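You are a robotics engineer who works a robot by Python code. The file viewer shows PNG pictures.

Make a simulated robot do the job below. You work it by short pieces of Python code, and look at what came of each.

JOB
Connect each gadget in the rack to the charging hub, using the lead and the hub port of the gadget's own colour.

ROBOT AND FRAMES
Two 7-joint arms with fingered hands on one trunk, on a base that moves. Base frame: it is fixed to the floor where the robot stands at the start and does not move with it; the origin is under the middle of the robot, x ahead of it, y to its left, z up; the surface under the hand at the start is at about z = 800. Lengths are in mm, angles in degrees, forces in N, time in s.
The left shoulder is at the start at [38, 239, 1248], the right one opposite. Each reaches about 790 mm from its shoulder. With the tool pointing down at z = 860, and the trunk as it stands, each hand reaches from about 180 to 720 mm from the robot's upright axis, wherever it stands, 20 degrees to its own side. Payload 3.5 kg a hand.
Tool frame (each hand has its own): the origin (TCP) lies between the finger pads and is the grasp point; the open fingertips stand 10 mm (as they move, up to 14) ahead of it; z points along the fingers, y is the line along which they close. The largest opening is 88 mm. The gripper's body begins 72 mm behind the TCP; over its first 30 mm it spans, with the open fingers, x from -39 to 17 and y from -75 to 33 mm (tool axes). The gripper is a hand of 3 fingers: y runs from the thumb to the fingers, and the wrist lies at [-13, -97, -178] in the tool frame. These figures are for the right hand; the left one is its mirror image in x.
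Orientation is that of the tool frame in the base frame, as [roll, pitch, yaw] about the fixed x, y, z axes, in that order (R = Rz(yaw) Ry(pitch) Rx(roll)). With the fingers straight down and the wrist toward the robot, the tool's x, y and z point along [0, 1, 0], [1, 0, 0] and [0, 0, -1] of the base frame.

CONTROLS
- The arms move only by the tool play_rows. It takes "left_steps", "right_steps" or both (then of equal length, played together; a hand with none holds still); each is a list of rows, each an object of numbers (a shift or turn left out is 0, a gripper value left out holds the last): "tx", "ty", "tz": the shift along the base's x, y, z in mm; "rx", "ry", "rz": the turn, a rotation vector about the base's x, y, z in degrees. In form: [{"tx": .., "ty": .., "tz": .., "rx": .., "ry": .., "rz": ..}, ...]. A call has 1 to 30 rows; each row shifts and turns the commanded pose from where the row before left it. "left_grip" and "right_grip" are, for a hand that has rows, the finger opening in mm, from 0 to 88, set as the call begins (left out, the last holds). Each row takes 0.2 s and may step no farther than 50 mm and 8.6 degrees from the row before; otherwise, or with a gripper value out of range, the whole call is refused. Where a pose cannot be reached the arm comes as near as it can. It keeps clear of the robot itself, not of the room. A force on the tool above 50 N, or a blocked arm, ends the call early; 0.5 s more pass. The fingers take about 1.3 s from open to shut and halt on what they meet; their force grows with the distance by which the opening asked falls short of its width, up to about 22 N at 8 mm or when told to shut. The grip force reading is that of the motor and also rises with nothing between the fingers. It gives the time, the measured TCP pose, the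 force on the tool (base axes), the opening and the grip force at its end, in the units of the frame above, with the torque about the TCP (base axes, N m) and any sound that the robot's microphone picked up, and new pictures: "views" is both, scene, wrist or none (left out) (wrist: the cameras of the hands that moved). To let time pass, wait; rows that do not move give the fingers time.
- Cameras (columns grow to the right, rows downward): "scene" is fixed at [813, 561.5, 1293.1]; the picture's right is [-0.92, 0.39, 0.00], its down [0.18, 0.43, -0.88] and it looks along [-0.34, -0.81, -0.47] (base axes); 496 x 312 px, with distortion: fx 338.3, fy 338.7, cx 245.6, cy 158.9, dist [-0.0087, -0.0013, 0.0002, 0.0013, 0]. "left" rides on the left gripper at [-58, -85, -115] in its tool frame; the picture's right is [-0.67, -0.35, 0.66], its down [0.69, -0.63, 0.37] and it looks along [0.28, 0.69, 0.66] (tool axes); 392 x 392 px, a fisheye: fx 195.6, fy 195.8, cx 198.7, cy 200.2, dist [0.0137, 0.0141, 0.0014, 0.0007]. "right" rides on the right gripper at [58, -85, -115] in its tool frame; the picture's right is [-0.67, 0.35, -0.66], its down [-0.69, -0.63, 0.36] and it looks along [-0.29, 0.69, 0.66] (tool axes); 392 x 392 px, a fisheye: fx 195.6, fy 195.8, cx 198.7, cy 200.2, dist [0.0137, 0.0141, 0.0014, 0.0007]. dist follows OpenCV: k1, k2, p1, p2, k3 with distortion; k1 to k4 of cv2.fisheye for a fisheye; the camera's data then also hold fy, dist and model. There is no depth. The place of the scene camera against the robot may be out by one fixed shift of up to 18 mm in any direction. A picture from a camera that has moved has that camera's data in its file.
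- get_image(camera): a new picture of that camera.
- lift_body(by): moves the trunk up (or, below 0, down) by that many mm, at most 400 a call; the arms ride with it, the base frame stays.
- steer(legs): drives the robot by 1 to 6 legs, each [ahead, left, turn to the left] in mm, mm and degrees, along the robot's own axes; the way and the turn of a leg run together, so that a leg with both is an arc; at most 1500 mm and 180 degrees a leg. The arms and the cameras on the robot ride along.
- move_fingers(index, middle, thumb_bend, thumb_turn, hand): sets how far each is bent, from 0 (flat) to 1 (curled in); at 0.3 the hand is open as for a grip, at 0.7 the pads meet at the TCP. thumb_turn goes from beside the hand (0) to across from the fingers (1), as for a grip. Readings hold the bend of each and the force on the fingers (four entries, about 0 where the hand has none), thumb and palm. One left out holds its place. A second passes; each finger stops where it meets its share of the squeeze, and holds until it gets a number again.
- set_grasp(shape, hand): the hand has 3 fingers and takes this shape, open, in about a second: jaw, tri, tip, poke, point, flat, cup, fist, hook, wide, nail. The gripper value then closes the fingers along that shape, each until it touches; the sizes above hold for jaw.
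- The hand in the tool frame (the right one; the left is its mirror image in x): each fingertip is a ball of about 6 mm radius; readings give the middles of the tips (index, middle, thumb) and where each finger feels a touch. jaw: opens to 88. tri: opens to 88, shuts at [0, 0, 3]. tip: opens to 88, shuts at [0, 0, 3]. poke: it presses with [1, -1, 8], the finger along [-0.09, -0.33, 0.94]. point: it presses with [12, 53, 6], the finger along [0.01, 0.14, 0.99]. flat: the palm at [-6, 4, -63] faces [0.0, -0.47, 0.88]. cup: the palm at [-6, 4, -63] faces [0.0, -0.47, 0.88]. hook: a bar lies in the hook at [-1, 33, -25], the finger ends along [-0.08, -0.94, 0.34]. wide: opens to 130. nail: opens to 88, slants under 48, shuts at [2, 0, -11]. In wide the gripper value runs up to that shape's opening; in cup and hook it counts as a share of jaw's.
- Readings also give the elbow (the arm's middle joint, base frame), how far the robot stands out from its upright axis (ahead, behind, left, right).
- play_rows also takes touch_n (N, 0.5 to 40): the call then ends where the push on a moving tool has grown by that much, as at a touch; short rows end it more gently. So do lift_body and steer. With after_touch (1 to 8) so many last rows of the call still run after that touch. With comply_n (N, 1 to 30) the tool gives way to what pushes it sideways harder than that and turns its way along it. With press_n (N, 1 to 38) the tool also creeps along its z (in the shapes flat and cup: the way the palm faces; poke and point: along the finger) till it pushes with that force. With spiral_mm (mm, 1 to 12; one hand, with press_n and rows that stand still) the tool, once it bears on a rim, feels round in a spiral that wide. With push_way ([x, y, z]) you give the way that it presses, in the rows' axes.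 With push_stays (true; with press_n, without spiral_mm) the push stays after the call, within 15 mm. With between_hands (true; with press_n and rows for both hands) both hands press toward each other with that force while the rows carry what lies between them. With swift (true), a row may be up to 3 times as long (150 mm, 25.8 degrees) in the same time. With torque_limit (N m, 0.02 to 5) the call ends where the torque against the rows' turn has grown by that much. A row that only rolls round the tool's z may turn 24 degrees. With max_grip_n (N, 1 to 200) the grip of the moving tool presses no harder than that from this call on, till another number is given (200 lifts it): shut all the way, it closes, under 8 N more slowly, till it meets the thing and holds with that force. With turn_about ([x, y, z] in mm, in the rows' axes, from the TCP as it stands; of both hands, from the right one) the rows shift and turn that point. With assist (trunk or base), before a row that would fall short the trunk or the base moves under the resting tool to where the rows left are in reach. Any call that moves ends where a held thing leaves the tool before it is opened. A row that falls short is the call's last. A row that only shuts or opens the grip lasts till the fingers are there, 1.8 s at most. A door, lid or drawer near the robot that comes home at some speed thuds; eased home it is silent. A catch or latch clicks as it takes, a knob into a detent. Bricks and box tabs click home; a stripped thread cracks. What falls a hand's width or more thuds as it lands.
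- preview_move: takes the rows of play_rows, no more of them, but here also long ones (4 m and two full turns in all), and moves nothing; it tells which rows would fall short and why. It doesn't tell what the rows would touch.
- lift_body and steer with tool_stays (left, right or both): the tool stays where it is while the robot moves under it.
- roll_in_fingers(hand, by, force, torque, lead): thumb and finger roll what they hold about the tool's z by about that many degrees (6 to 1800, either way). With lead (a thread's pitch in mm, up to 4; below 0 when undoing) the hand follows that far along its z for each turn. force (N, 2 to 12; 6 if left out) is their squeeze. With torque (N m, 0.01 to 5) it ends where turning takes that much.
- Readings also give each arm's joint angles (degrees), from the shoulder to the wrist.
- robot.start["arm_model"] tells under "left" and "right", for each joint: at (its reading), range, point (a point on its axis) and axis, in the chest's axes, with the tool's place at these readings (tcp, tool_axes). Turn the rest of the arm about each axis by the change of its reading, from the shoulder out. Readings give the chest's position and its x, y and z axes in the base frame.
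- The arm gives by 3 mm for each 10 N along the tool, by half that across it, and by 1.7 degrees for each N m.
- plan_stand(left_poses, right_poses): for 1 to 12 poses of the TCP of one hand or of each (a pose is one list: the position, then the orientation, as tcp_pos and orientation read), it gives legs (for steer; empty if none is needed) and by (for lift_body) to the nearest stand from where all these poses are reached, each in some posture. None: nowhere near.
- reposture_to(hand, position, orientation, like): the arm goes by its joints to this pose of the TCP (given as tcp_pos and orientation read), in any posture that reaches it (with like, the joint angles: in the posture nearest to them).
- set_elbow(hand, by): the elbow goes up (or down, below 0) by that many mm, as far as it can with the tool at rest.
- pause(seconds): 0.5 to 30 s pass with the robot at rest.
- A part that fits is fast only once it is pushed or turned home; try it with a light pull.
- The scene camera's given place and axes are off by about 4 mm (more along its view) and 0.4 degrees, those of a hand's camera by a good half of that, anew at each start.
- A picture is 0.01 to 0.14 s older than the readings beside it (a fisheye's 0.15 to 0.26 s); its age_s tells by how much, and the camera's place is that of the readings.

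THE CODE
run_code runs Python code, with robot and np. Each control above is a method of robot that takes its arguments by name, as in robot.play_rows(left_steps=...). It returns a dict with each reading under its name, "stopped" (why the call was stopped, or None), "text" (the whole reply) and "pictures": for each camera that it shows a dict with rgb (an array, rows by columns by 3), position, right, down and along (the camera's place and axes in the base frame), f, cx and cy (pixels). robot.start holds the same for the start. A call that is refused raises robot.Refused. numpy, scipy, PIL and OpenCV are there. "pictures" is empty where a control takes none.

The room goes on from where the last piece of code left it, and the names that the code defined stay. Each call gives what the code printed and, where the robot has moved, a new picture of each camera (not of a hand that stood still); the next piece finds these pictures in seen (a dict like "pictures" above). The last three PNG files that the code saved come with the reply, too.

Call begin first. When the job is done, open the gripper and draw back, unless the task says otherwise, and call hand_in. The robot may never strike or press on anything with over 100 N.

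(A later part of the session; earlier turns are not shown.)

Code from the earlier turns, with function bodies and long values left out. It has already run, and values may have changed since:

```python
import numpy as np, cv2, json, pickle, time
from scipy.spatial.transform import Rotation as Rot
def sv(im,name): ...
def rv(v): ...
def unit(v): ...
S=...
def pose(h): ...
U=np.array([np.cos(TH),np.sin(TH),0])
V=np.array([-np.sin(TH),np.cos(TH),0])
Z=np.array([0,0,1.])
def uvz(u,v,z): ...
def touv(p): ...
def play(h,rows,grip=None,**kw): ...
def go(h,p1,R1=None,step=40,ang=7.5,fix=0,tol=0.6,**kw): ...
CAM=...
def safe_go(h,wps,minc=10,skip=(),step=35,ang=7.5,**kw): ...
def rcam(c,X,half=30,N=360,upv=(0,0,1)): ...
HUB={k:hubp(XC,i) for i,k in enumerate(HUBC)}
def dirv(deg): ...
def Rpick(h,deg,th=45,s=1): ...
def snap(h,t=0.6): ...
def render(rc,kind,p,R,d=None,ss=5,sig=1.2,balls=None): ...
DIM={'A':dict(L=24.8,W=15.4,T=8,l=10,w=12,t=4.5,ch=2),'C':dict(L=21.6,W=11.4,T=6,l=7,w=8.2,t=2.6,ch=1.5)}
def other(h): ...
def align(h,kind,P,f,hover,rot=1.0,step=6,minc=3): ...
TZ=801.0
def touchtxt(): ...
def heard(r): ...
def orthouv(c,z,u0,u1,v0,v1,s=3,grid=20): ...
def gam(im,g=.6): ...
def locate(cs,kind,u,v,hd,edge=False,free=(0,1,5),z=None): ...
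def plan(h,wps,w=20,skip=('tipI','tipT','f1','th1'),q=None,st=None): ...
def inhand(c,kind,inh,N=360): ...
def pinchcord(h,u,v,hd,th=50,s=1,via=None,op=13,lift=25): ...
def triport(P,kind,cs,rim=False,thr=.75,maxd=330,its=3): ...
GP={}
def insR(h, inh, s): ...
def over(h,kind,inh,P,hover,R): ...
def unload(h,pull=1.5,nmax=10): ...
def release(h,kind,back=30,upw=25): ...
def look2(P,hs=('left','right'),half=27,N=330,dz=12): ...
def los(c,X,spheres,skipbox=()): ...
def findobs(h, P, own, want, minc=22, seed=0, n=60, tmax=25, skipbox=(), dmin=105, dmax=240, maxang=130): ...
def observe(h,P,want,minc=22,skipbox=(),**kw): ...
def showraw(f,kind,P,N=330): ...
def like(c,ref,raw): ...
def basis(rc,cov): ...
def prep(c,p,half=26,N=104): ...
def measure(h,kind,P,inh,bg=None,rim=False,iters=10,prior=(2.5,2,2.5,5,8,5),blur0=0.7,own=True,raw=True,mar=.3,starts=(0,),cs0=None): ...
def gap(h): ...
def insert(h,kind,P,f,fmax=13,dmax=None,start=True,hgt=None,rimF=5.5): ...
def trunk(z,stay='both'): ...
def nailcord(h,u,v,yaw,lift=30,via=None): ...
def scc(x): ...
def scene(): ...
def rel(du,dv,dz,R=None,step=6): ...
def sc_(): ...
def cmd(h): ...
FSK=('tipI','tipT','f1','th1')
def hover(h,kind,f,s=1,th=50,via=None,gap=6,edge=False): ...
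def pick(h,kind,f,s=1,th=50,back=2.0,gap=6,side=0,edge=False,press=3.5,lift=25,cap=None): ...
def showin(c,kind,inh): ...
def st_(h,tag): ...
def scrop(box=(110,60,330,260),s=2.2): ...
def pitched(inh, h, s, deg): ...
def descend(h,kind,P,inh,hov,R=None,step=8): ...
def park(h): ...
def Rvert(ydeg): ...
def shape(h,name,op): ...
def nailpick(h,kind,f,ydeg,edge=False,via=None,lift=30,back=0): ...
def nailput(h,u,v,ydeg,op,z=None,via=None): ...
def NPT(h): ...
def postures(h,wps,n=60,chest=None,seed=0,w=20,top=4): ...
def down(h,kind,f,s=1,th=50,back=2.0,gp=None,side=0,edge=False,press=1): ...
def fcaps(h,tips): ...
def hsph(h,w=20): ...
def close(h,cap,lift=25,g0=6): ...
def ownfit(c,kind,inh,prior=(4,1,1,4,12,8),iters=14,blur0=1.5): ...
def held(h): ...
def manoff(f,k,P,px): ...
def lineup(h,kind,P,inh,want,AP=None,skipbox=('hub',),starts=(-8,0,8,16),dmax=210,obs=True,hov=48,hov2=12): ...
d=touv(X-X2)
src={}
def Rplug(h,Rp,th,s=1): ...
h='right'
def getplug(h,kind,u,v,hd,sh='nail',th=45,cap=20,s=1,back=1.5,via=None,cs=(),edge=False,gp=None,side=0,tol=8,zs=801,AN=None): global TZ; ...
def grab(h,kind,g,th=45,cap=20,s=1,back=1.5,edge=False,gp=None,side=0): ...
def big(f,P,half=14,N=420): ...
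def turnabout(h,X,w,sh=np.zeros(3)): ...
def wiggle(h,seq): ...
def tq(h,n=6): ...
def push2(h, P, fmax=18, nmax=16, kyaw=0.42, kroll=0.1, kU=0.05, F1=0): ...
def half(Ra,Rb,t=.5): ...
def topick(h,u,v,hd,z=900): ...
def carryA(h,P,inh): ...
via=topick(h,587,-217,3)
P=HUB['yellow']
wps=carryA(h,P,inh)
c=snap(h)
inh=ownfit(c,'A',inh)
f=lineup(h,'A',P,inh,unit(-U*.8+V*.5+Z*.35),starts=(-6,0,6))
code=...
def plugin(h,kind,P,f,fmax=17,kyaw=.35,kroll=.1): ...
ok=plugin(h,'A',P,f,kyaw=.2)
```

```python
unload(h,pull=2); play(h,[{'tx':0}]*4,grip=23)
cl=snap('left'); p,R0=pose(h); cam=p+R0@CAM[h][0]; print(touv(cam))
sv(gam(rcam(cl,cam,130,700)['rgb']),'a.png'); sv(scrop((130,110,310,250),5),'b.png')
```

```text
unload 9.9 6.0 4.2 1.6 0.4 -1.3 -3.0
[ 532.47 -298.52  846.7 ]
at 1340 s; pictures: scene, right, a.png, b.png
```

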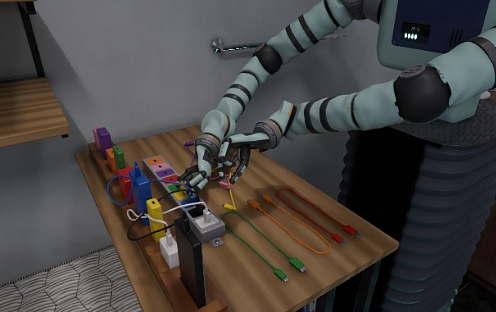

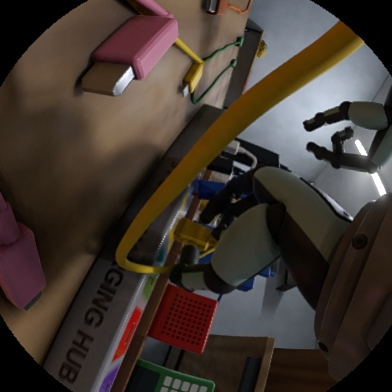

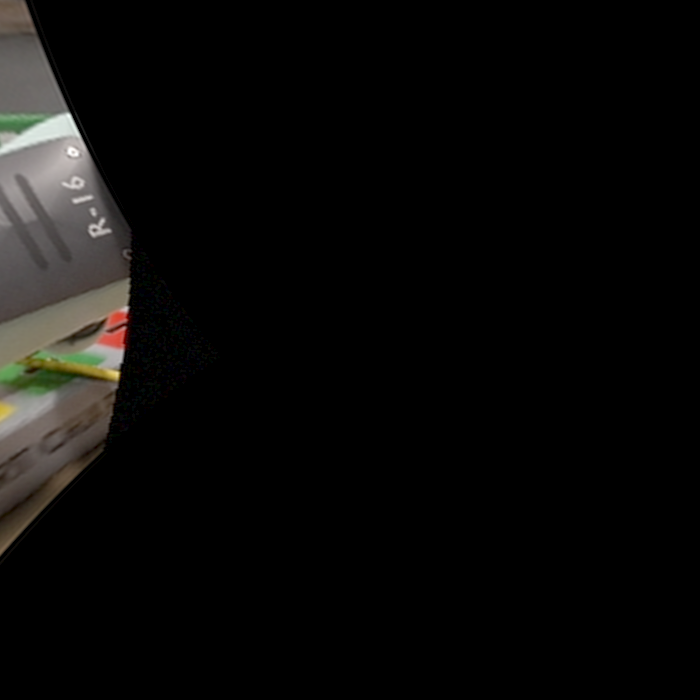

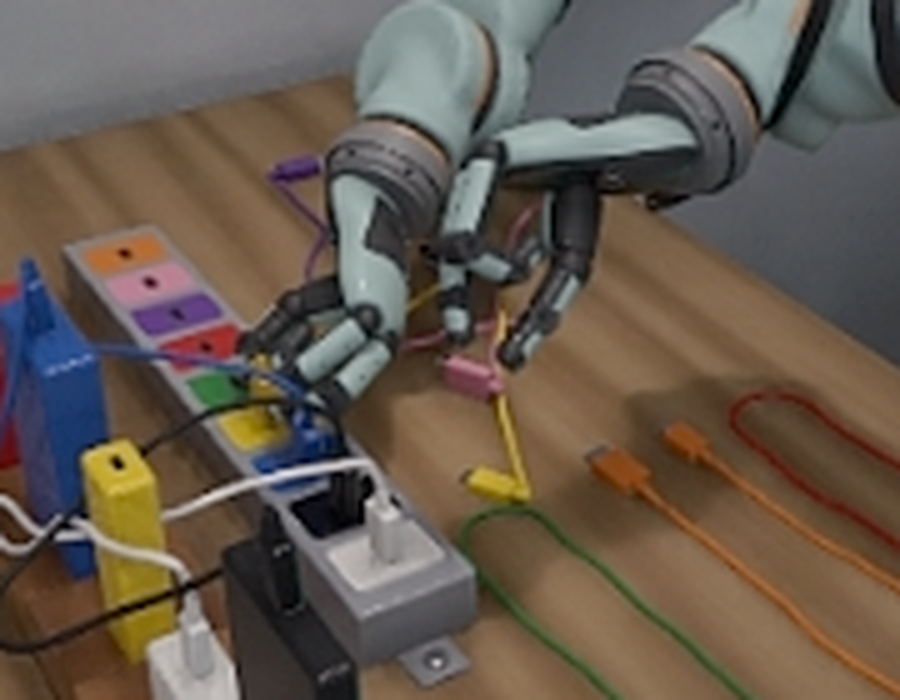

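```python
p,R0=cmd(h); go(h,p-U*30+Z*22,step=8); a=look2(P)
print(park('left'))
p,R0=cmd(h); print(safe_go(h,[(p-U*15-V*25+Z*25,R0),(p-U*30-V*25+Z*90,R0)],minc=10,step=12))
c0=snap(h); sv(a,'a.png'); sv(gam(orthouv(c0,804,440,700,-380,-60,s=3)),'b.png')
```

```text
True
True
at 1347 s; pictures: scene, right, left, a.png, b.png
```

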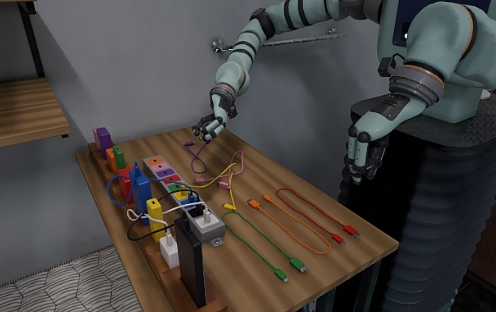

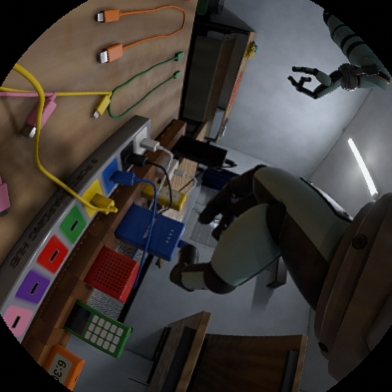

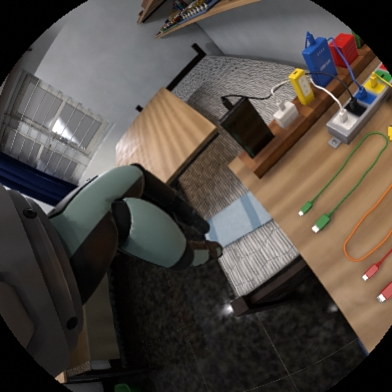

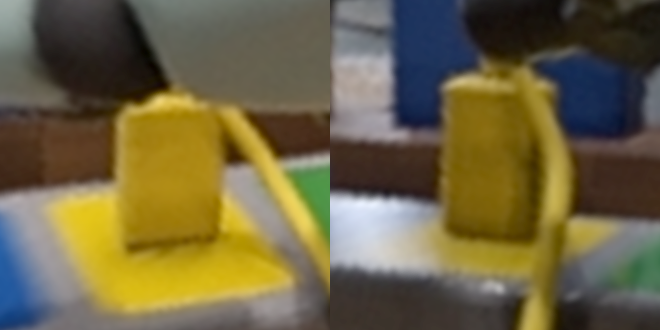

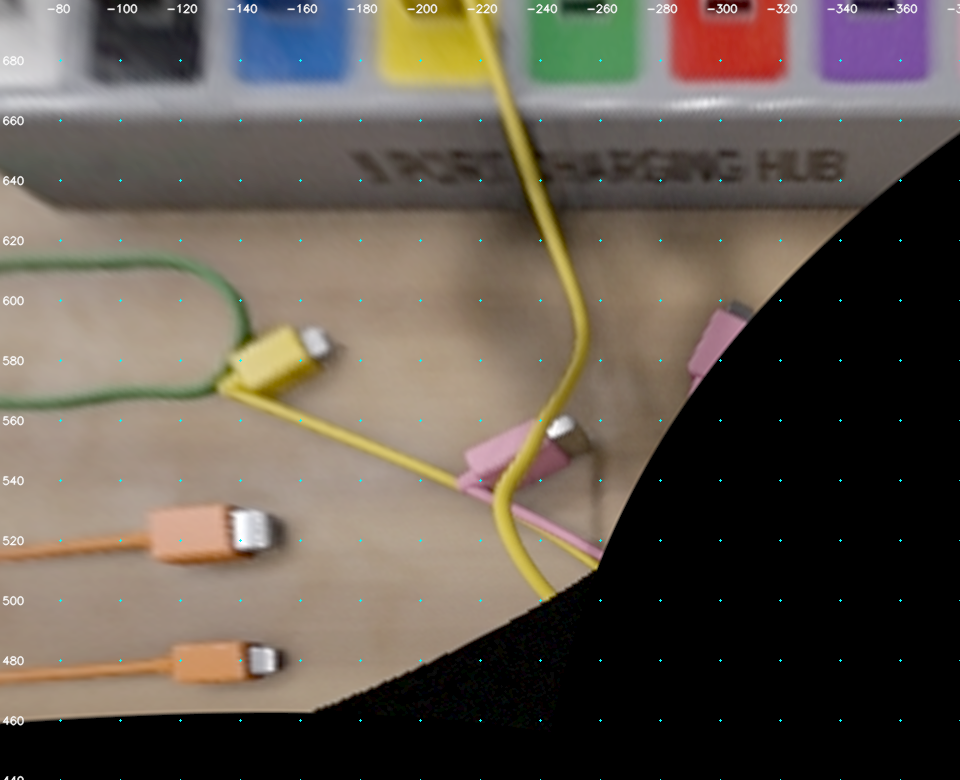

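```python
p,R0=cmd(h); Rb=Rpick(h,60,45); Rc=Rpick(h,30,25)
wps=[(uvz(580,-280,970),half(R0,Rb)),(uvz(540,-290,950),Rb),(uvz(510,-310,915),Rc)]
plan(h,wps); print(safe_go(h,wps,minc=15)); c0=snap(h)
sv(gam(orthouv(c0,804,400,660,-400,-100,s=3.5)),'b.png')
```

```text
[ 14  64 -29 112  25 -26  47] 0.4 (58.5, 'fore1.00', 'bar') el [ 178. -502. 1113.]
[  0  50 -10 117  46 -51  92] 0.4 (61.0, 'fore1.00', 'bar') el [ 123. -466. 1048.]
[   3   30  -12  123   29 -105  123] 0.0 (107.2, 'fore1.00', 'bar') el [ 138. -385.  984.]
every row is in reach
True
at 1354 s; pictures: scene, right, b.png
```

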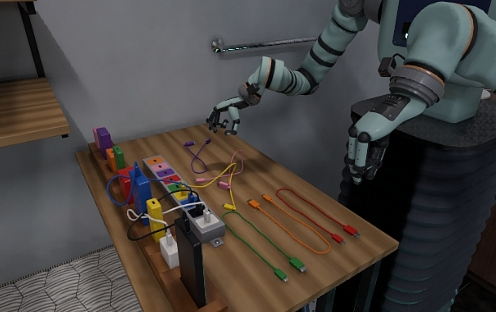

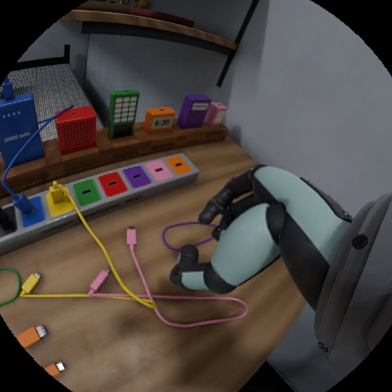

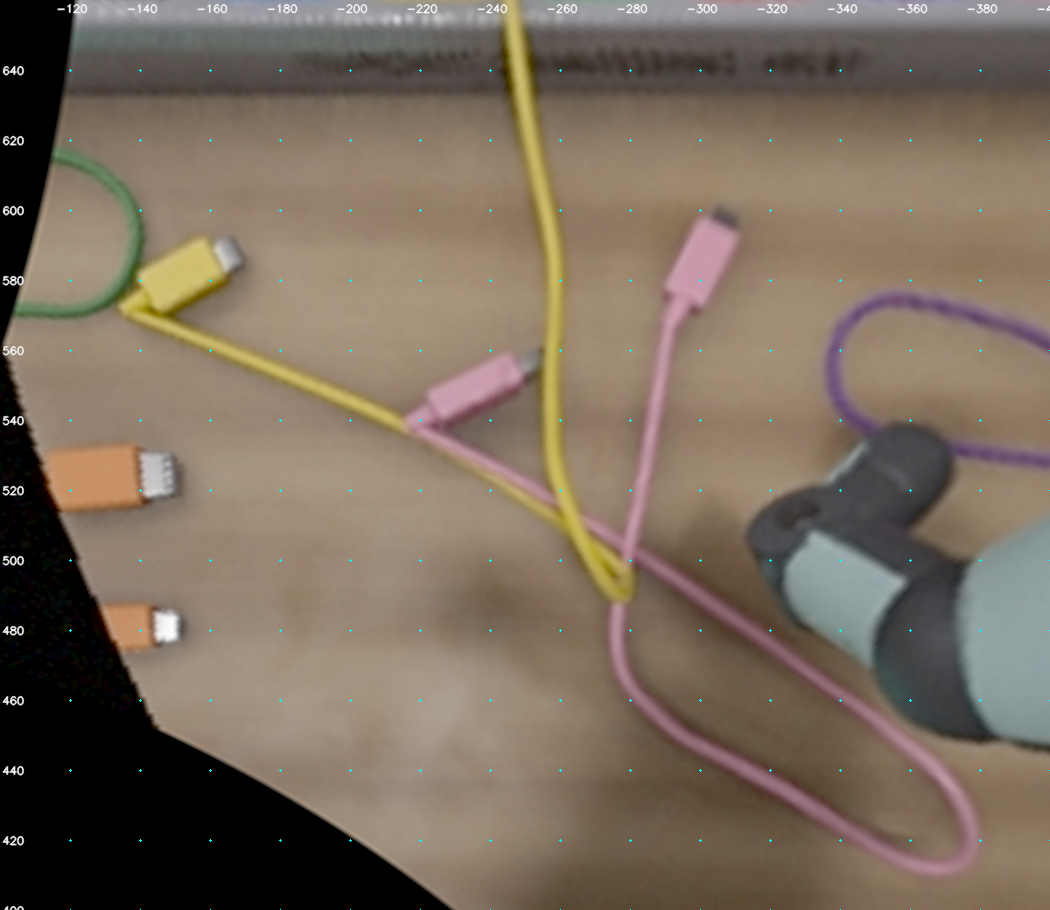

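```python
code='''
def cordgrab(h,u,v,ydeg,op=15,via=None):
    shape(h,'nail',op); R=Rvert(ydeg); NP=NPT(h); tgt=uvz(u,v,TZ+22)-R@NP
    if not safe_go(h,(via or [])+[(tgt+Z*40,R),(tgt,R)],minc=-3,skip=FSK,step=20): return False
    c=snap(h,.5); e=tgt-c['tp2']; play(h,[dict(tx=e[0],ty=e[1])])
    r=play(h,[dict(tz=-4)]*2+[dict(tz=-1.5)]*12,touch_n=2.5); st_(h,'down')
    if (pose(h)[0]+R@NP)[2]>TZ+11: return False
    r=play(h,[{'tx':0}]*6,grip=0,max_grip_n=6,press_n=2.5); st_(h,'closed')
    r=play(h,[dict(tz=1.5)]*3); st_(h,'lifted'); return True
def mv(h,du,dv,dz=0,step=8,rz=0):
    p,R=cmd(h); return go(h,p+U*du+V*dv+Z*dz,rv([0,0,rz])@R,step=step,ang=4)
'''
open('lib39.py','w').write(code); exec(code)
via=[(uvz(530,-230,930),Rpick(h,65,10))]
print(cordgrab(h,557,-172,-23,via=via))
mv(h,-22,-28,step=4)
c0=snap(h); sv(gam(orthouv(c0,804,480,640,-260,-100,s=5,grid=10)),'b.png')
```

```text
down gap 25.9 ff 1.7 0.1 Fz 1.9 ballz [5.3, 7.4] stopped in row 10 (right hand): the force on the tool changed by as mu
  closed gap 11.7 ff 2.2 1.5 Fz 2.8 ballz [4.8, 6.0] 
  lifted gap 11.9 ff 0.0 0.0 Fz 1.2 ballz [9.3, 8.7] 
True
at 1368 s; pictures: scene, right, b.png
```

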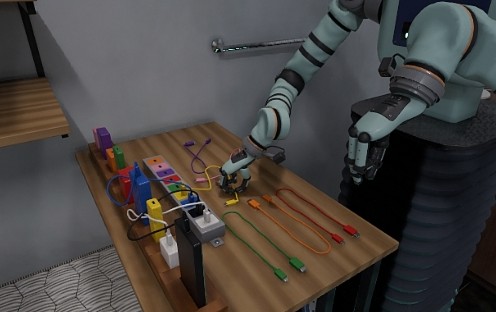

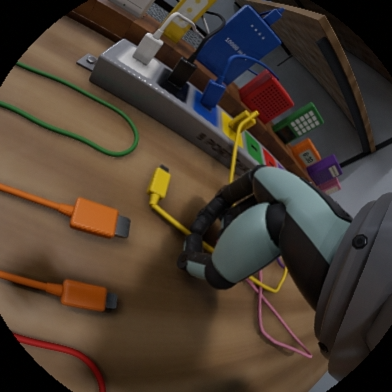

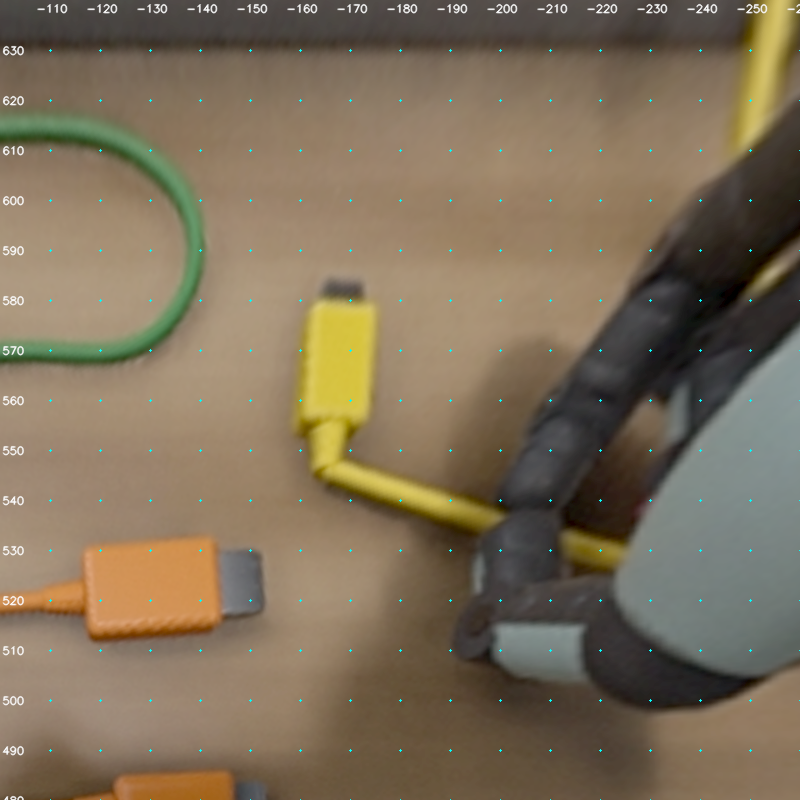

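```python
mv(h,0,0,-2.5); play(h,[{'tx':0}]*4,grip=14); mv(h,0,0,25,step=6); mv(h,0,0,45,step=15)
c0=snap(h); g=locate([c0],'C',567,-167,-5); sv(gam(g['im']),'p.png')
R=Rpick(h,g['hd'],45); NP=NPT(h)
plan(h,[(uvz(550,-190,900),Rpick(h,30,30)),(g['p']+Z*70-R@NP,R),(g['p']+Z*3-R@NP,R)])
```

```text
plug [ 565.7 -165.8  804. ] head -4.8 sd [0.7 0.6 0.4] sc [18.1] off 0.4 step 0.02
[  13   19  -27  112   16 -106  135] 0.0 (87.7, 'f2', 'hub') el [ 191. -318.  969.]
[  15   -6  -23   87  -22 -105  168] 0.0 (74.2, 'f2', 'table') el [ 192. -192.  962.]
[ 14 -12 -14  72 -39 -87 168] 0.1 (7.2, 'f2', 'table') el [ 183. -163.  965.]
every row is in reach
at 1373 s; pictures: scene, right, p.png
```

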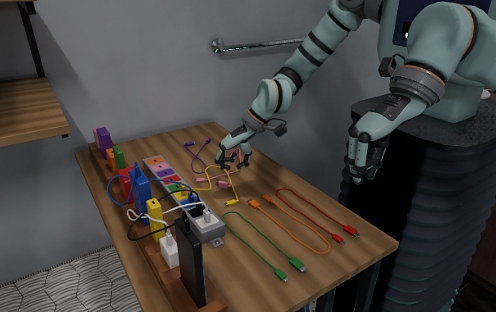

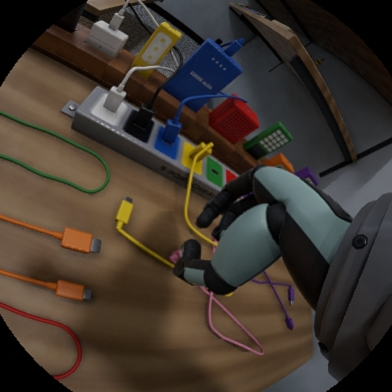

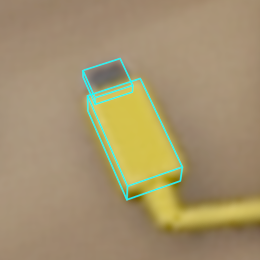

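```python
inh=getplug(h,'C',565.7,-165.8,-5,cs=[c0],back=0.5,via=[(uvz(550,-190,900),Rpick(h,30,30))])
```

```text
plug [ 565.1 -165.5  804. ] head -5.1 sd [0.4 0.4 0.3] sc [18.2 11.1 13.3] off 0.9 step 0.15
  odd touch gap 34.7 ff 0.0 0.1 Fz 1.6 ballz [5.5, 7.7] 
Traceback (most recent call last):
  File "code183", line 1, in <module>
    inh=getplug(h,'C',565.7,-165.8,-5,cs=[c0],back=0.5,via=[(uvz(550,-190,900),Rpick(h,30,30))])
AssertionError
at 1386 s; pictures: scene, right, p.png
```

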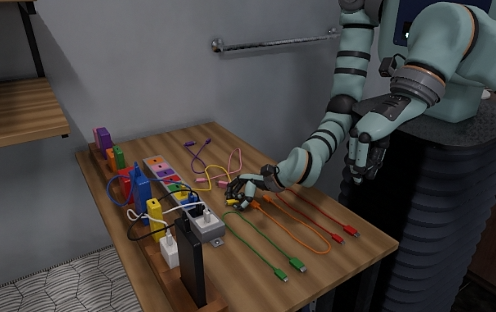

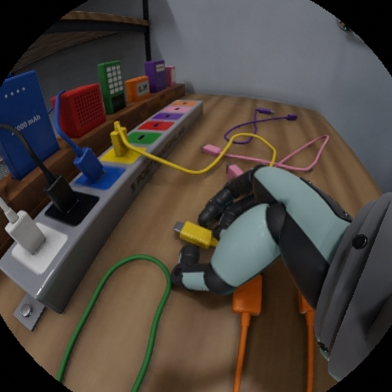

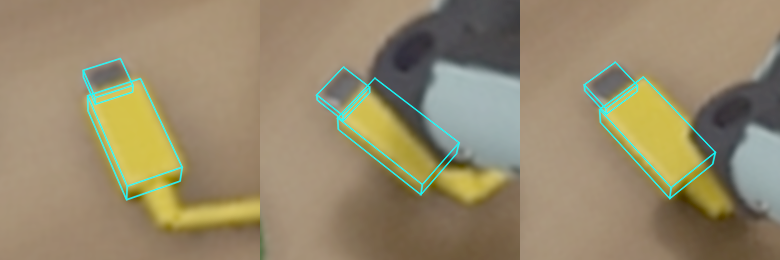

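```python
s_=src['down'][1].replace("[dict(tz=-1.5)]*12","[dict(tz=-1.5)]*14"); open('lib40.py','w').write(s_); exec(s_)
g=S.g; R=Rpick(h,g['hd'],45); NP=NPT(h); b=g['p']-dirv(g['hd'])*.5
pin=(R.T@(g['p']-np.r_[b[:2],TZ+5.5])+NP); pin[1]=0; inh=(pin,R.T@g['R'])
print(close(h,20,g0=6))
c=snap(h); tips=c['tips'][h]; inh=(inh[0]+[0,(tips[0][1]+tips[2][1])/2,0],inh[1]); inh=ownfit(c,'C',inh)
print('theta',round(np.degrees(np.arctan2(inh[1][2,0],abs(inh[1][0,0]))),1),'inh',inh[0].round(1),'tips',tips[[0,2]].round(1).tolist())
sv(showin(c,'C',inh),'p.png')
```

```text
closed gap 22.8 ff 7.4 7.8 Fz 3.9 ballz [5.1, 5.6] 
  tight gap 19.5 ff 17.4 17.8 Fz 0.1 ballz [27.9, 28.3] 
True
in-hand change [-0.4  0.  -0. ] [-2.9 -4.6  0.1] [13.6]
theta 40.4 inh [ 0.8 -2.3 -9.5] tips [[2.5, 7.5, -10.5], [1.5, -12.0, -12.0]]
at 1393 s; pictures: scene, right, p.png
```

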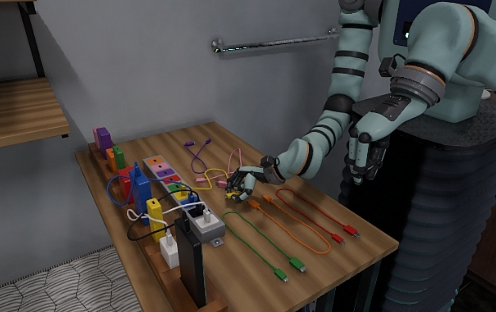

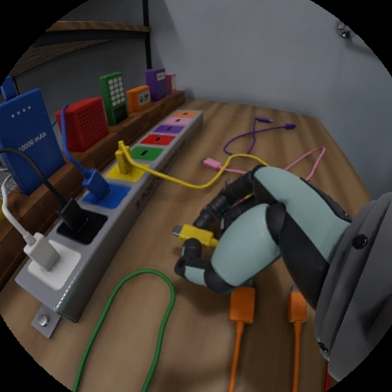

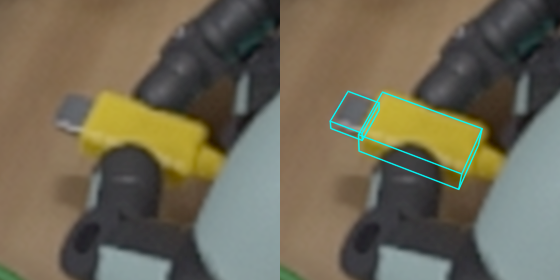

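```python
P=GP['yellow']; Ri=insR(h,inh,1); p,R0=cmd(h); Rb=Rpick(h,60,45)
wps=[(uvz(560,-170,900),Rpick(h,10,45)),(uvz(580,-190,990),Rb),(uvz(620,-170,1060),half(Rb,Ri)),(uvz(680,-120,1100),Ri)]
wps2=[(uvz(745,-70,1100),Ri),(uvz(765,-90,1040),Ri),(over(h,'C',inh,P,62,Ri),Ri)]
plan(h,wps+wps2+[(over(h,'C',inh,P,-8,Ri),Ri)])
ok=safe_go(h,wps,minc=10,step=18,ang=5); print(ok,held(h)); st_(h,'up')
c=snap(h); inh=ownfit(c,'C',inh); sv(showin(c,'C',inh),'a.png'); sv(scrop((90,60,330,280),3.5),'b.png')
```

```text
[  9   2 -25 104 -15 -99 150] 0.0 (56.3, 'f2', 'table') el [ 165. -232.  951.]
[ 16  39 -19 119  40 -72 107] 0.0 (120.1, 'f2', 'hub') el [ 203. -415. 1022.]
[ 39  59 -38 115  47 -49  51] 0.0 (98.6, 'fore1.00', 'bar') el [ 281. -465. 1139.]
[ 74  60 -70  99  73 -33 -27] 0.0 (102.9, 'fore1.00', 'bar') el [ 359. -425. 1252.]
[ 80  45 -73  77  84 -32 -41] 0.1 (147.8, 'f2', 'shelf') el [ 402. -354. 1248.]
[ 74  41 -72  68  92 -26 -58] 0.1 (110.0, 'f2', 'blackG') el [ 402. -345. 1211.]
[ 68  37 -69  61  99 -24 -74] 0.1 (74.4, 'th2', 'blueG') el [ 396. -338. 1177.]
[ 61  28 -61  48 107 -24 -95] 0.1 (12.7, 'th2', 'blueG') el [ 386. -307. 1127.]
every row is in reach
True True
  up gap 19.5 ff 18.4 18.2 Fz 0.4 ballz [302.7, 304.0] 
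in-hand change [-0.1 -0.7  0.6] [ 1.2 -9.7  1.9] [25.6]
at 1404 s; pictures: scene, right, a.png, b.png
```

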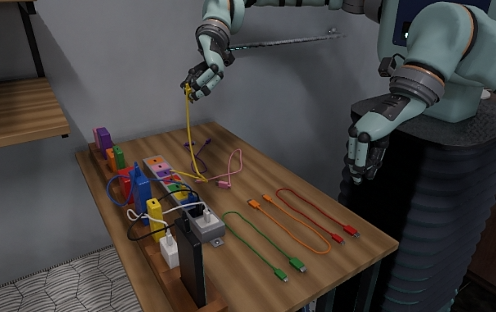

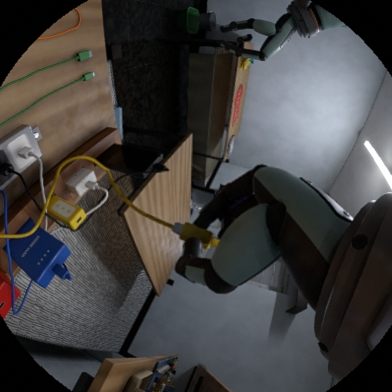

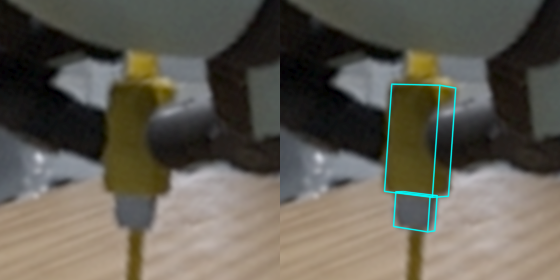

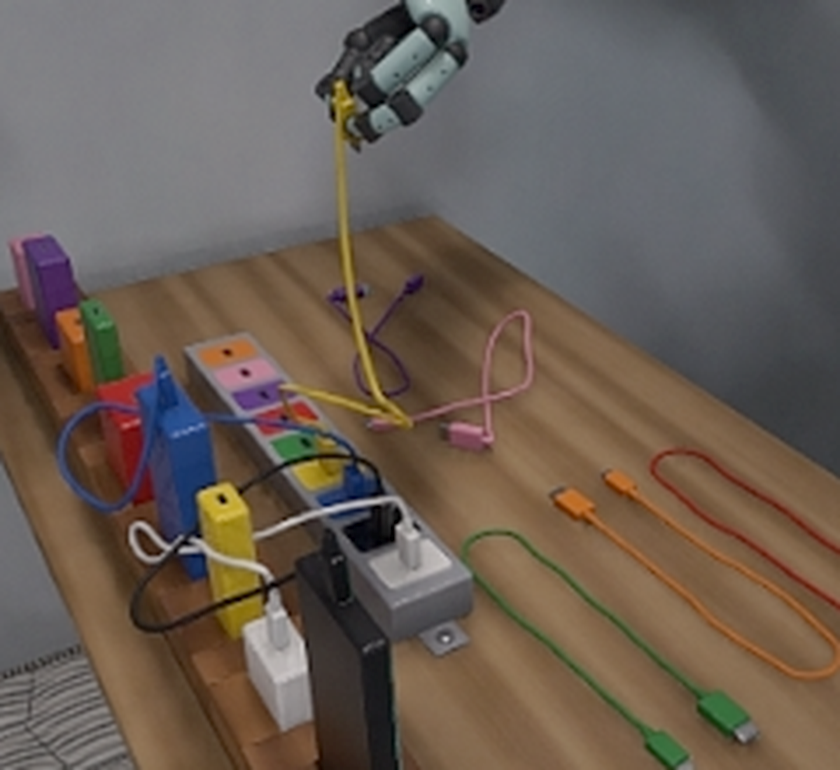

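```python
Ri=insR(h,inh,1)
wps2=[(uvz(760,-60,1120),Ri),(uvz(790,-80,1060),Ri),(over(h,'C',inh,P,62,Ri),Ri)]
plan(h,wps2+[(over(h,'C',inh,P,-8,Ri),Ri)])
ok=safe_go(h,wps2,minc=10,step=15,ang=4); print(ok,held(h)); st_(h,'up')
c=snap(h); inh=ownfit(c,'C',inh); sv(showin(c,'C',inh),'a.png'); sv(scrop((70,60,310,280),3.5),'b.png')
```

```text
[ 80  45 -74  78  68 -22 -35] 0.1 (137.0, 'f2', 'shelf') el [ 403. -354. 1245.]
[ 79  40 -82  64  97  -9 -69] 0.3 (107.0, 'f2', 'shelf') el [ 410. -333. 1228.]
[ 67  40 -74  65 100  -8 -85] 0.4 (68.5, 'th2', 'blueG') el [ 391. -351. 1173.]
[  54   27  -52   51  111  -18 -116] 0.4 (11.0, 'th2', 'blueG') el [ 369. -313. 1098.]
every row is in reach
True True
  up gap 20.1 ff 19.8 18.7 Fz -0.3 ballz [194.7, 196.0] 
in-hand change [-0.2 -0.   0.3] [-0.2 -2.1  3.1] [11.4]
at 1409 s; pictures: scene, right, a.png, b.png
```

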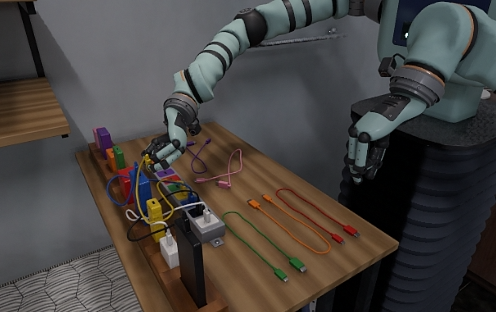

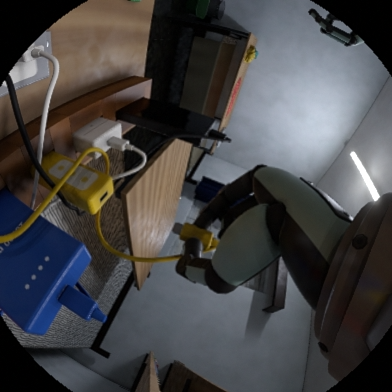

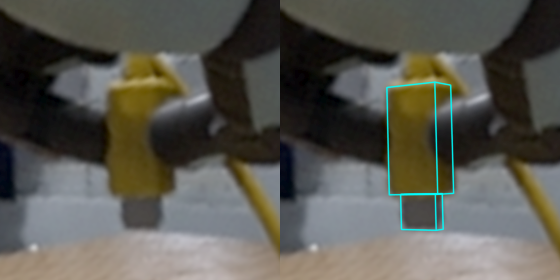

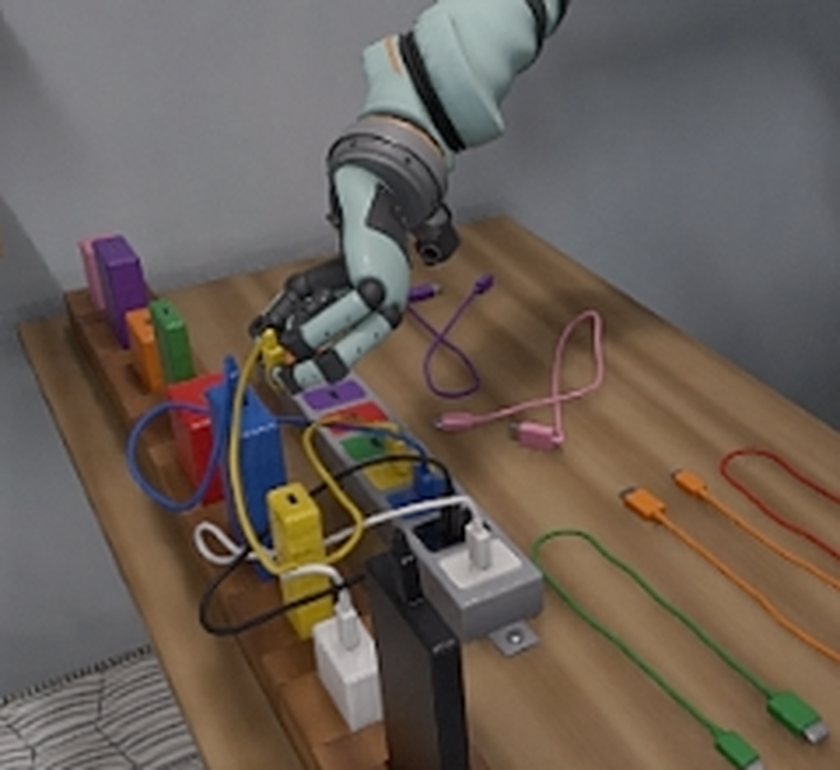

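```python
S.el=(0.2,0.32); S.vmin=-260
f=lineup(h,'C',P,inh,unit(-U*.68+V*.68+Z*.27),skipbox=('yellowG',),starts=(-6,0,6),hov=55); big(f,P)
```

```text
view left True of 60 D 169 dir [-0.7   0.65  0.29] tcp [ 788.  -15. 1031.] (39.2, 'palm', 'o:f3')
starts [(-6, 0.46), (0, 0.41), (6, 0.29)]
tip-port [ 0.4  0.1 12.6] tilt [-2.2  1.7  0.9] anch [(3.6, 0.98), ('low', 0.57)] sd [0.3 0.4 0.6 1.8 1.3 0.9] sc [ 8.3 11.9] centre-ball [ 0.1 -0.2  1.4]
tip-port [0.4 0.1 6.3] tilt [-1.5 -0.6 -0.3] anch [(3.6, 0.98), None] sd [0.3 0.4 0.5 1.6 1.4 0.9] sc [ 8.8 14. ] centre-ball [0.  0.1 2.3]
at 1418 s; pictures: scene, right, left, m.png, b.png
```

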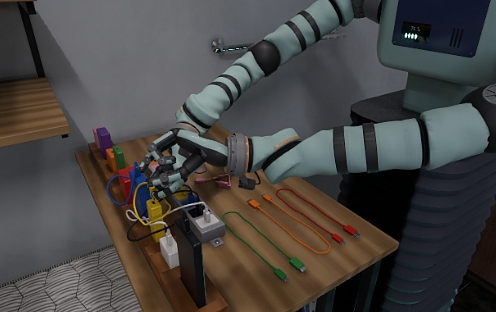

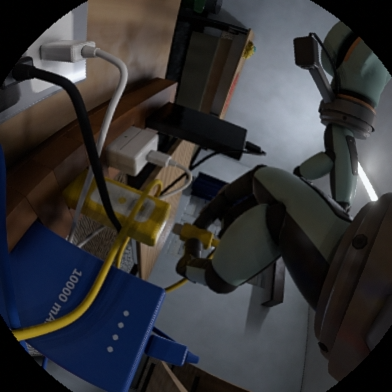

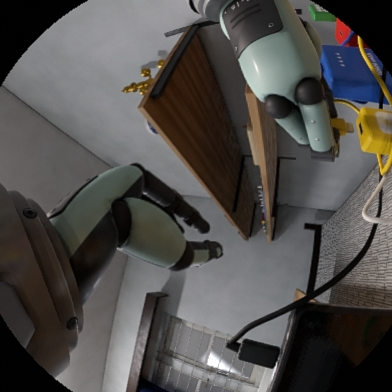

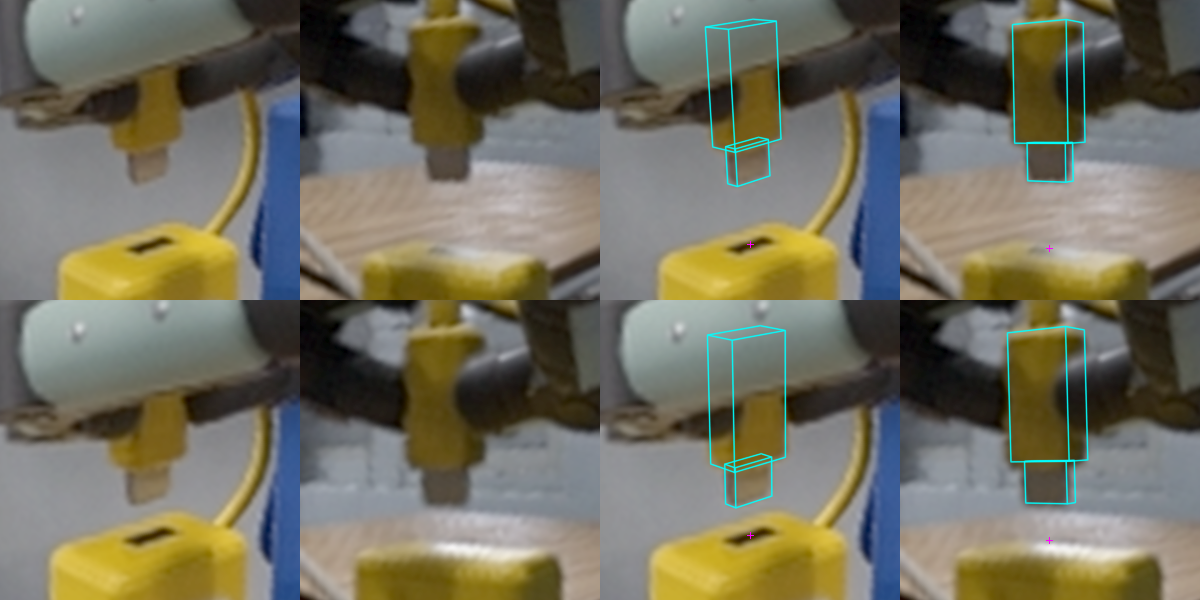

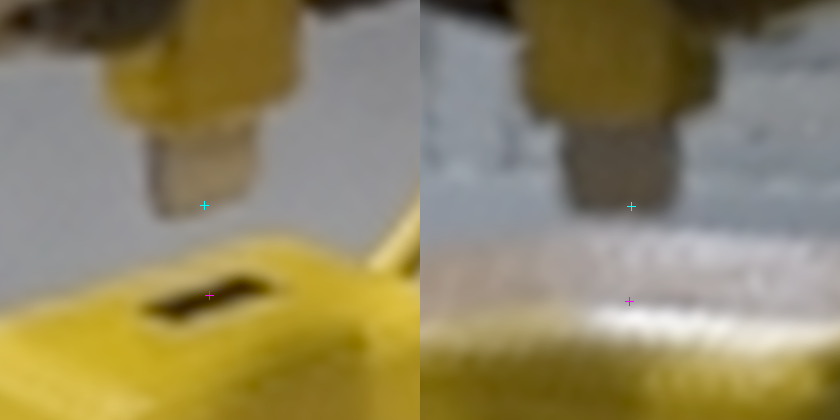

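```python
ok=plugin(h,'C',P,f,kyaw=.4,fmax=16); print(ok, S.r['right_touch'], S.r['right_fingertips'])
sv(look2(P,half=40,N=420),'a.png')
```

```text
1.5:-0(1,1)g19,w20 0.5:1(2,0)g19,w20 -0.5:0(1,1)g19,w20 -1.5:1(1,1)g19,w20 -2.5:3(1,1)g19,w21 -3.5:4(1,2)g19,w21 -4.5:6(1,1)g19,w21
1:6(1,1)T20,w21 2:7(2,1)T0,w21 3:9(1,1)T40,w19 4:9(1,1)T-30,w19 5:11(0,-1)T20,w19 6:8(1,1)T10,w19 heard: snap 7:9(1,-0)T20,w19
True [[2.9, 5.2, -9.8], None, [1.7, -7.6, -9.6]] [[2.4, 7.2, -9.7], [-7.1, -2.2, -49.1], [1.3, -12.0, -12.2]]
at 1430 s; pictures: scene, right, a.png
```

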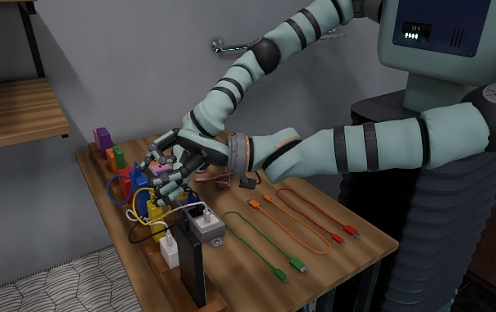

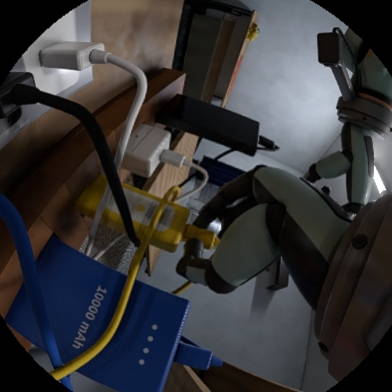

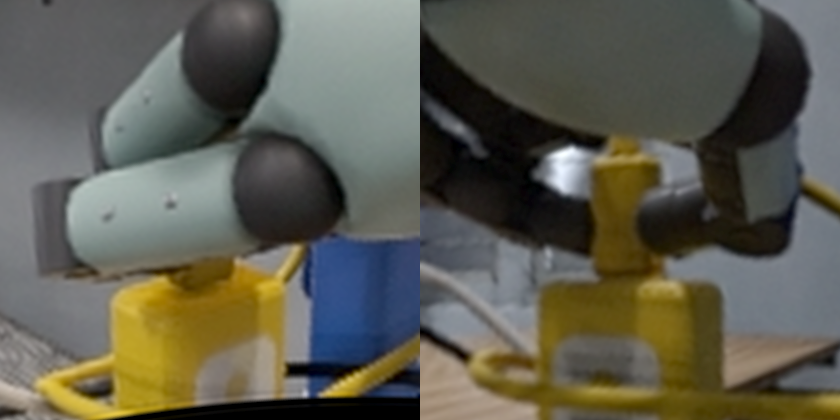

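```python
play(h,[dict(tz=1,rz=1.2)]*2+[{'tx':0}]); unload(h,pull=-2.5)
d=V*.5; play(h,[dict(tx=d[0],ty=d[1])]*4,grip=16.5); st_(h,'open'); print(S.r['right_touch'])
mv(h,-14,0,8,step=4); mv(h,-20,0,25,step=8)
sv(look2(P),'a.png')
print(park('left'))
p,R0=cmd(h); print(safe_go(h,[(uvz(690,-130,1020),R0),(uvz(620,-250,1030),R0)],minc=10))
sv(scrop((70,100,310,300),3.5),'b.png')
```

```text
unload 5.1 1.7
  open gap 31.5 ff 0.0 0.2 Fz -0.8 ballz [126.1, 123.5] 
Traceback (most recent call last):
  File "code189", line 2, in <module>
    d=V*.5; play(h,[dict(tx=d[0],ty=d[1])]*4,grip=16.5); st_(h,'open'); print(S.r['right_touch'])
                                                                              ~~~^^^^^^^^^^^^^^^
KeyError: 'right_touch'
at 1435 s; pictures: scene, right
```

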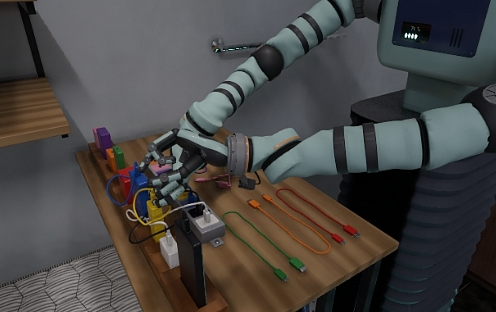

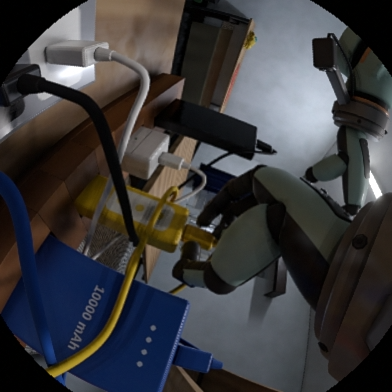

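```python
mv(h,-14,0,8,step=4); mv(h,-20,0,25,step=8)
sv(look2(P),'a.png')
print(park('left'))
p,R0=cmd(h); print(safe_go(h,[(uvz(690,-130,1020),R0),(uvz(620,-250,1030),R0)],minc=10))
sv(scrop((70,100,310,300),3.5),'b.png')
```

```text
True
True
at 1444 s; pictures: scene, right, left, a.png, b.png
```

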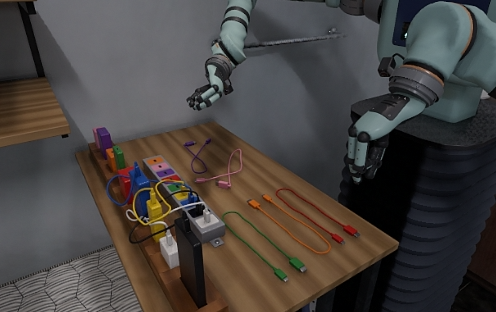

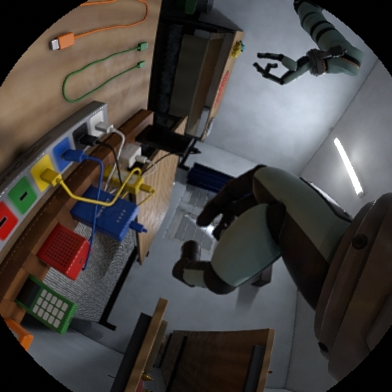

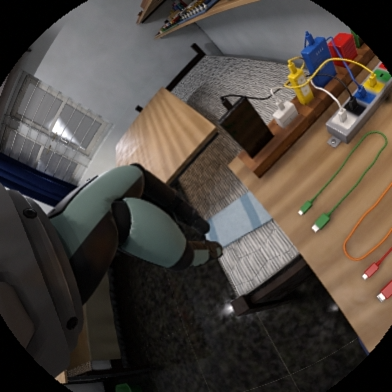

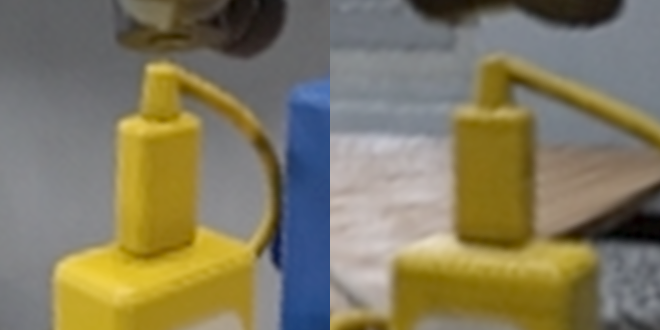

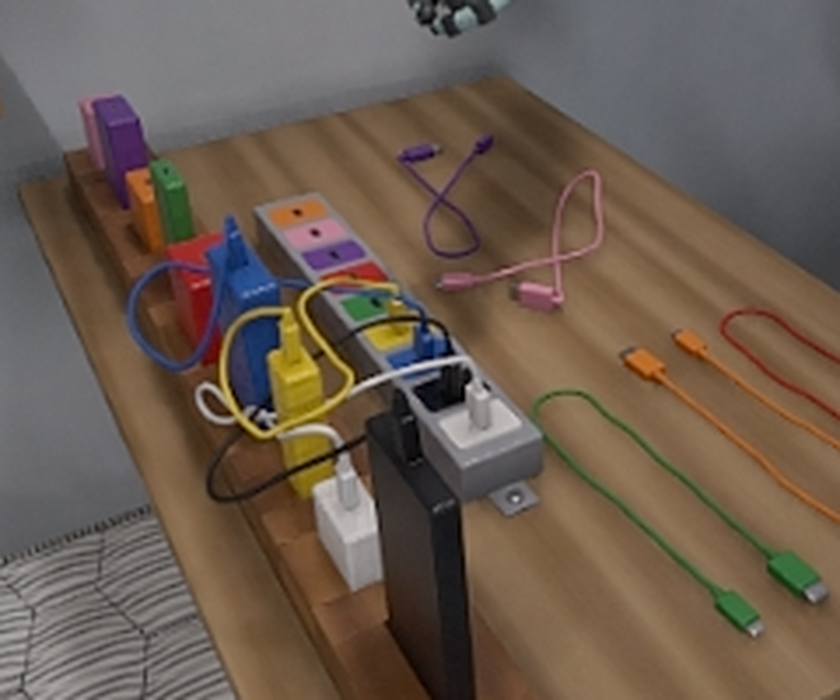

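```python
NP=NPT(h); R=Rpick(h,90,45); p,R0=cmd(h)
print(touv(pose('left')[0]))
via=[(uvz(580,-130,1000),half(R0,R)),(uvz(580,0,930),R)]
plan(h,via+[(uvz(587,60,880)-R@NP,R),(uvz(565,75,807)-R@NP,R)])
plan(h,via+[(uvz(420,50,880)-R@NP,R),(uvz(401,64,807)-R@NP,R)])
```

```text
[ 540.65  167.82 1040.2 ]
[  83   66 -106  117  160   35  -86] 0.5 (146.3, 'fore1.00', 'wall') el [ 344. -442. 1283.]
[  84   40 -113   98  160   32  -14] 0.4 (120.8, 'f2', 'hub') el [ 410. -335. 1240.]
[  78   25 -111   80  160   32  -14] 0.0 (80.2, 'f2', 'table') el [ 415. -267. 1180.]
[  66   17 -109   68  150   30  -12] 0.0 (7.2, 'f2', 'table') el [ 388. -246. 1112.]
every row is in reach
[  83   66 -106  117  160   35  -86] 0.5 (146.3, 'fore1.00', 'wall') el [ 344. -442. 1283.]
[  84   40 -113   98  160   32  -14] 0.4 (120.8, 'f2', 'hub') el [ 410. -335. 1240.]
[  74   27 -117  113  145   70  -27] 0.0 (80.2, 'f2', 'table') el [ 406. -290. 1163.]
[  64   20 -119   99  139   68  -24] 0.0 (7.2, 'f2', 'table') el [ 381. -268. 1102.]
every row is in reach
at 1444 s; pictures: scene
```

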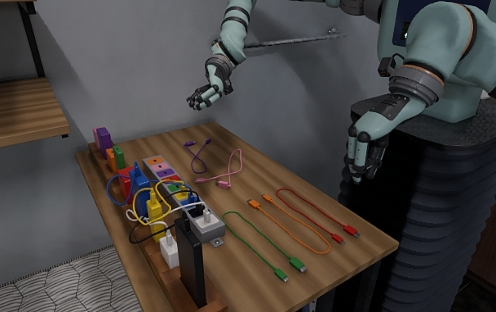

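```python
Rb=Rpick(h,60,45)
via=[(uvz(590,-260,990),half(R0,Rb)),(uvz(570,-220,960),Rb),(uvz(570,-80,950),Rpick(h,75,45))]
plan(h,via+[(uvz(587,60,880)-R@NP,R),(uvz(565,75,807)-R@NP,R)])
plan(h,via+[(uvz(420,50,880)-R@NP,R),(uvz(401,64,807)-R@NP,R)])
```

```text
[ 63  80 -93 116 137  38 -71] 0.3 (133.4, 'fore1.00', 'bar') el [ 267. -502. 1254.]
[  72   74 -105  118  160   49  -24] 0.5 (122.0, 'fore1.00', 'bar') el [ 303. -479. 1258.]
[  84   52 -114  112  160   49  -19] 0.1 (133.0, 'f2', 'hub') el [ 385. -390. 1260.]
[  78   25 -111   80  160   32  -14] 0.1 (80.2, 'f2', 'table') el [ 414. -268. 1180.]
[  66   17 -108   68  150   30  -12] 0.0 (7.2, 'f2', 'table') el [ 388. -246. 1112.]
every row is in reach
[ 63  80 -93 116 137  38 -71] 0.3 (133.4, 'fore1.00', 'bar') el [ 267. -502. 1254.]
[  72   74 -105  118  160   49  -24] 0.5 (122.0, 'fore1.00', 'bar') el [ 303. -479. 1258.]
[  84   52 -114  112  160   49  -19] 0.1 (133.0, 'f2', 'hub') el [ 385. -390. 1260.]
[  73   28 -116  113  145   70  -29] 0.0 (80.2, 'f2', 'table') el [ 404. -294. 1160.]
[  63   20 -118   99  138   67  -25] 0.0 (7.2, 'f2', 'table') el [ 378. -271. 1099.]
every row is in reach
at 1444 s; pictures: scene
```

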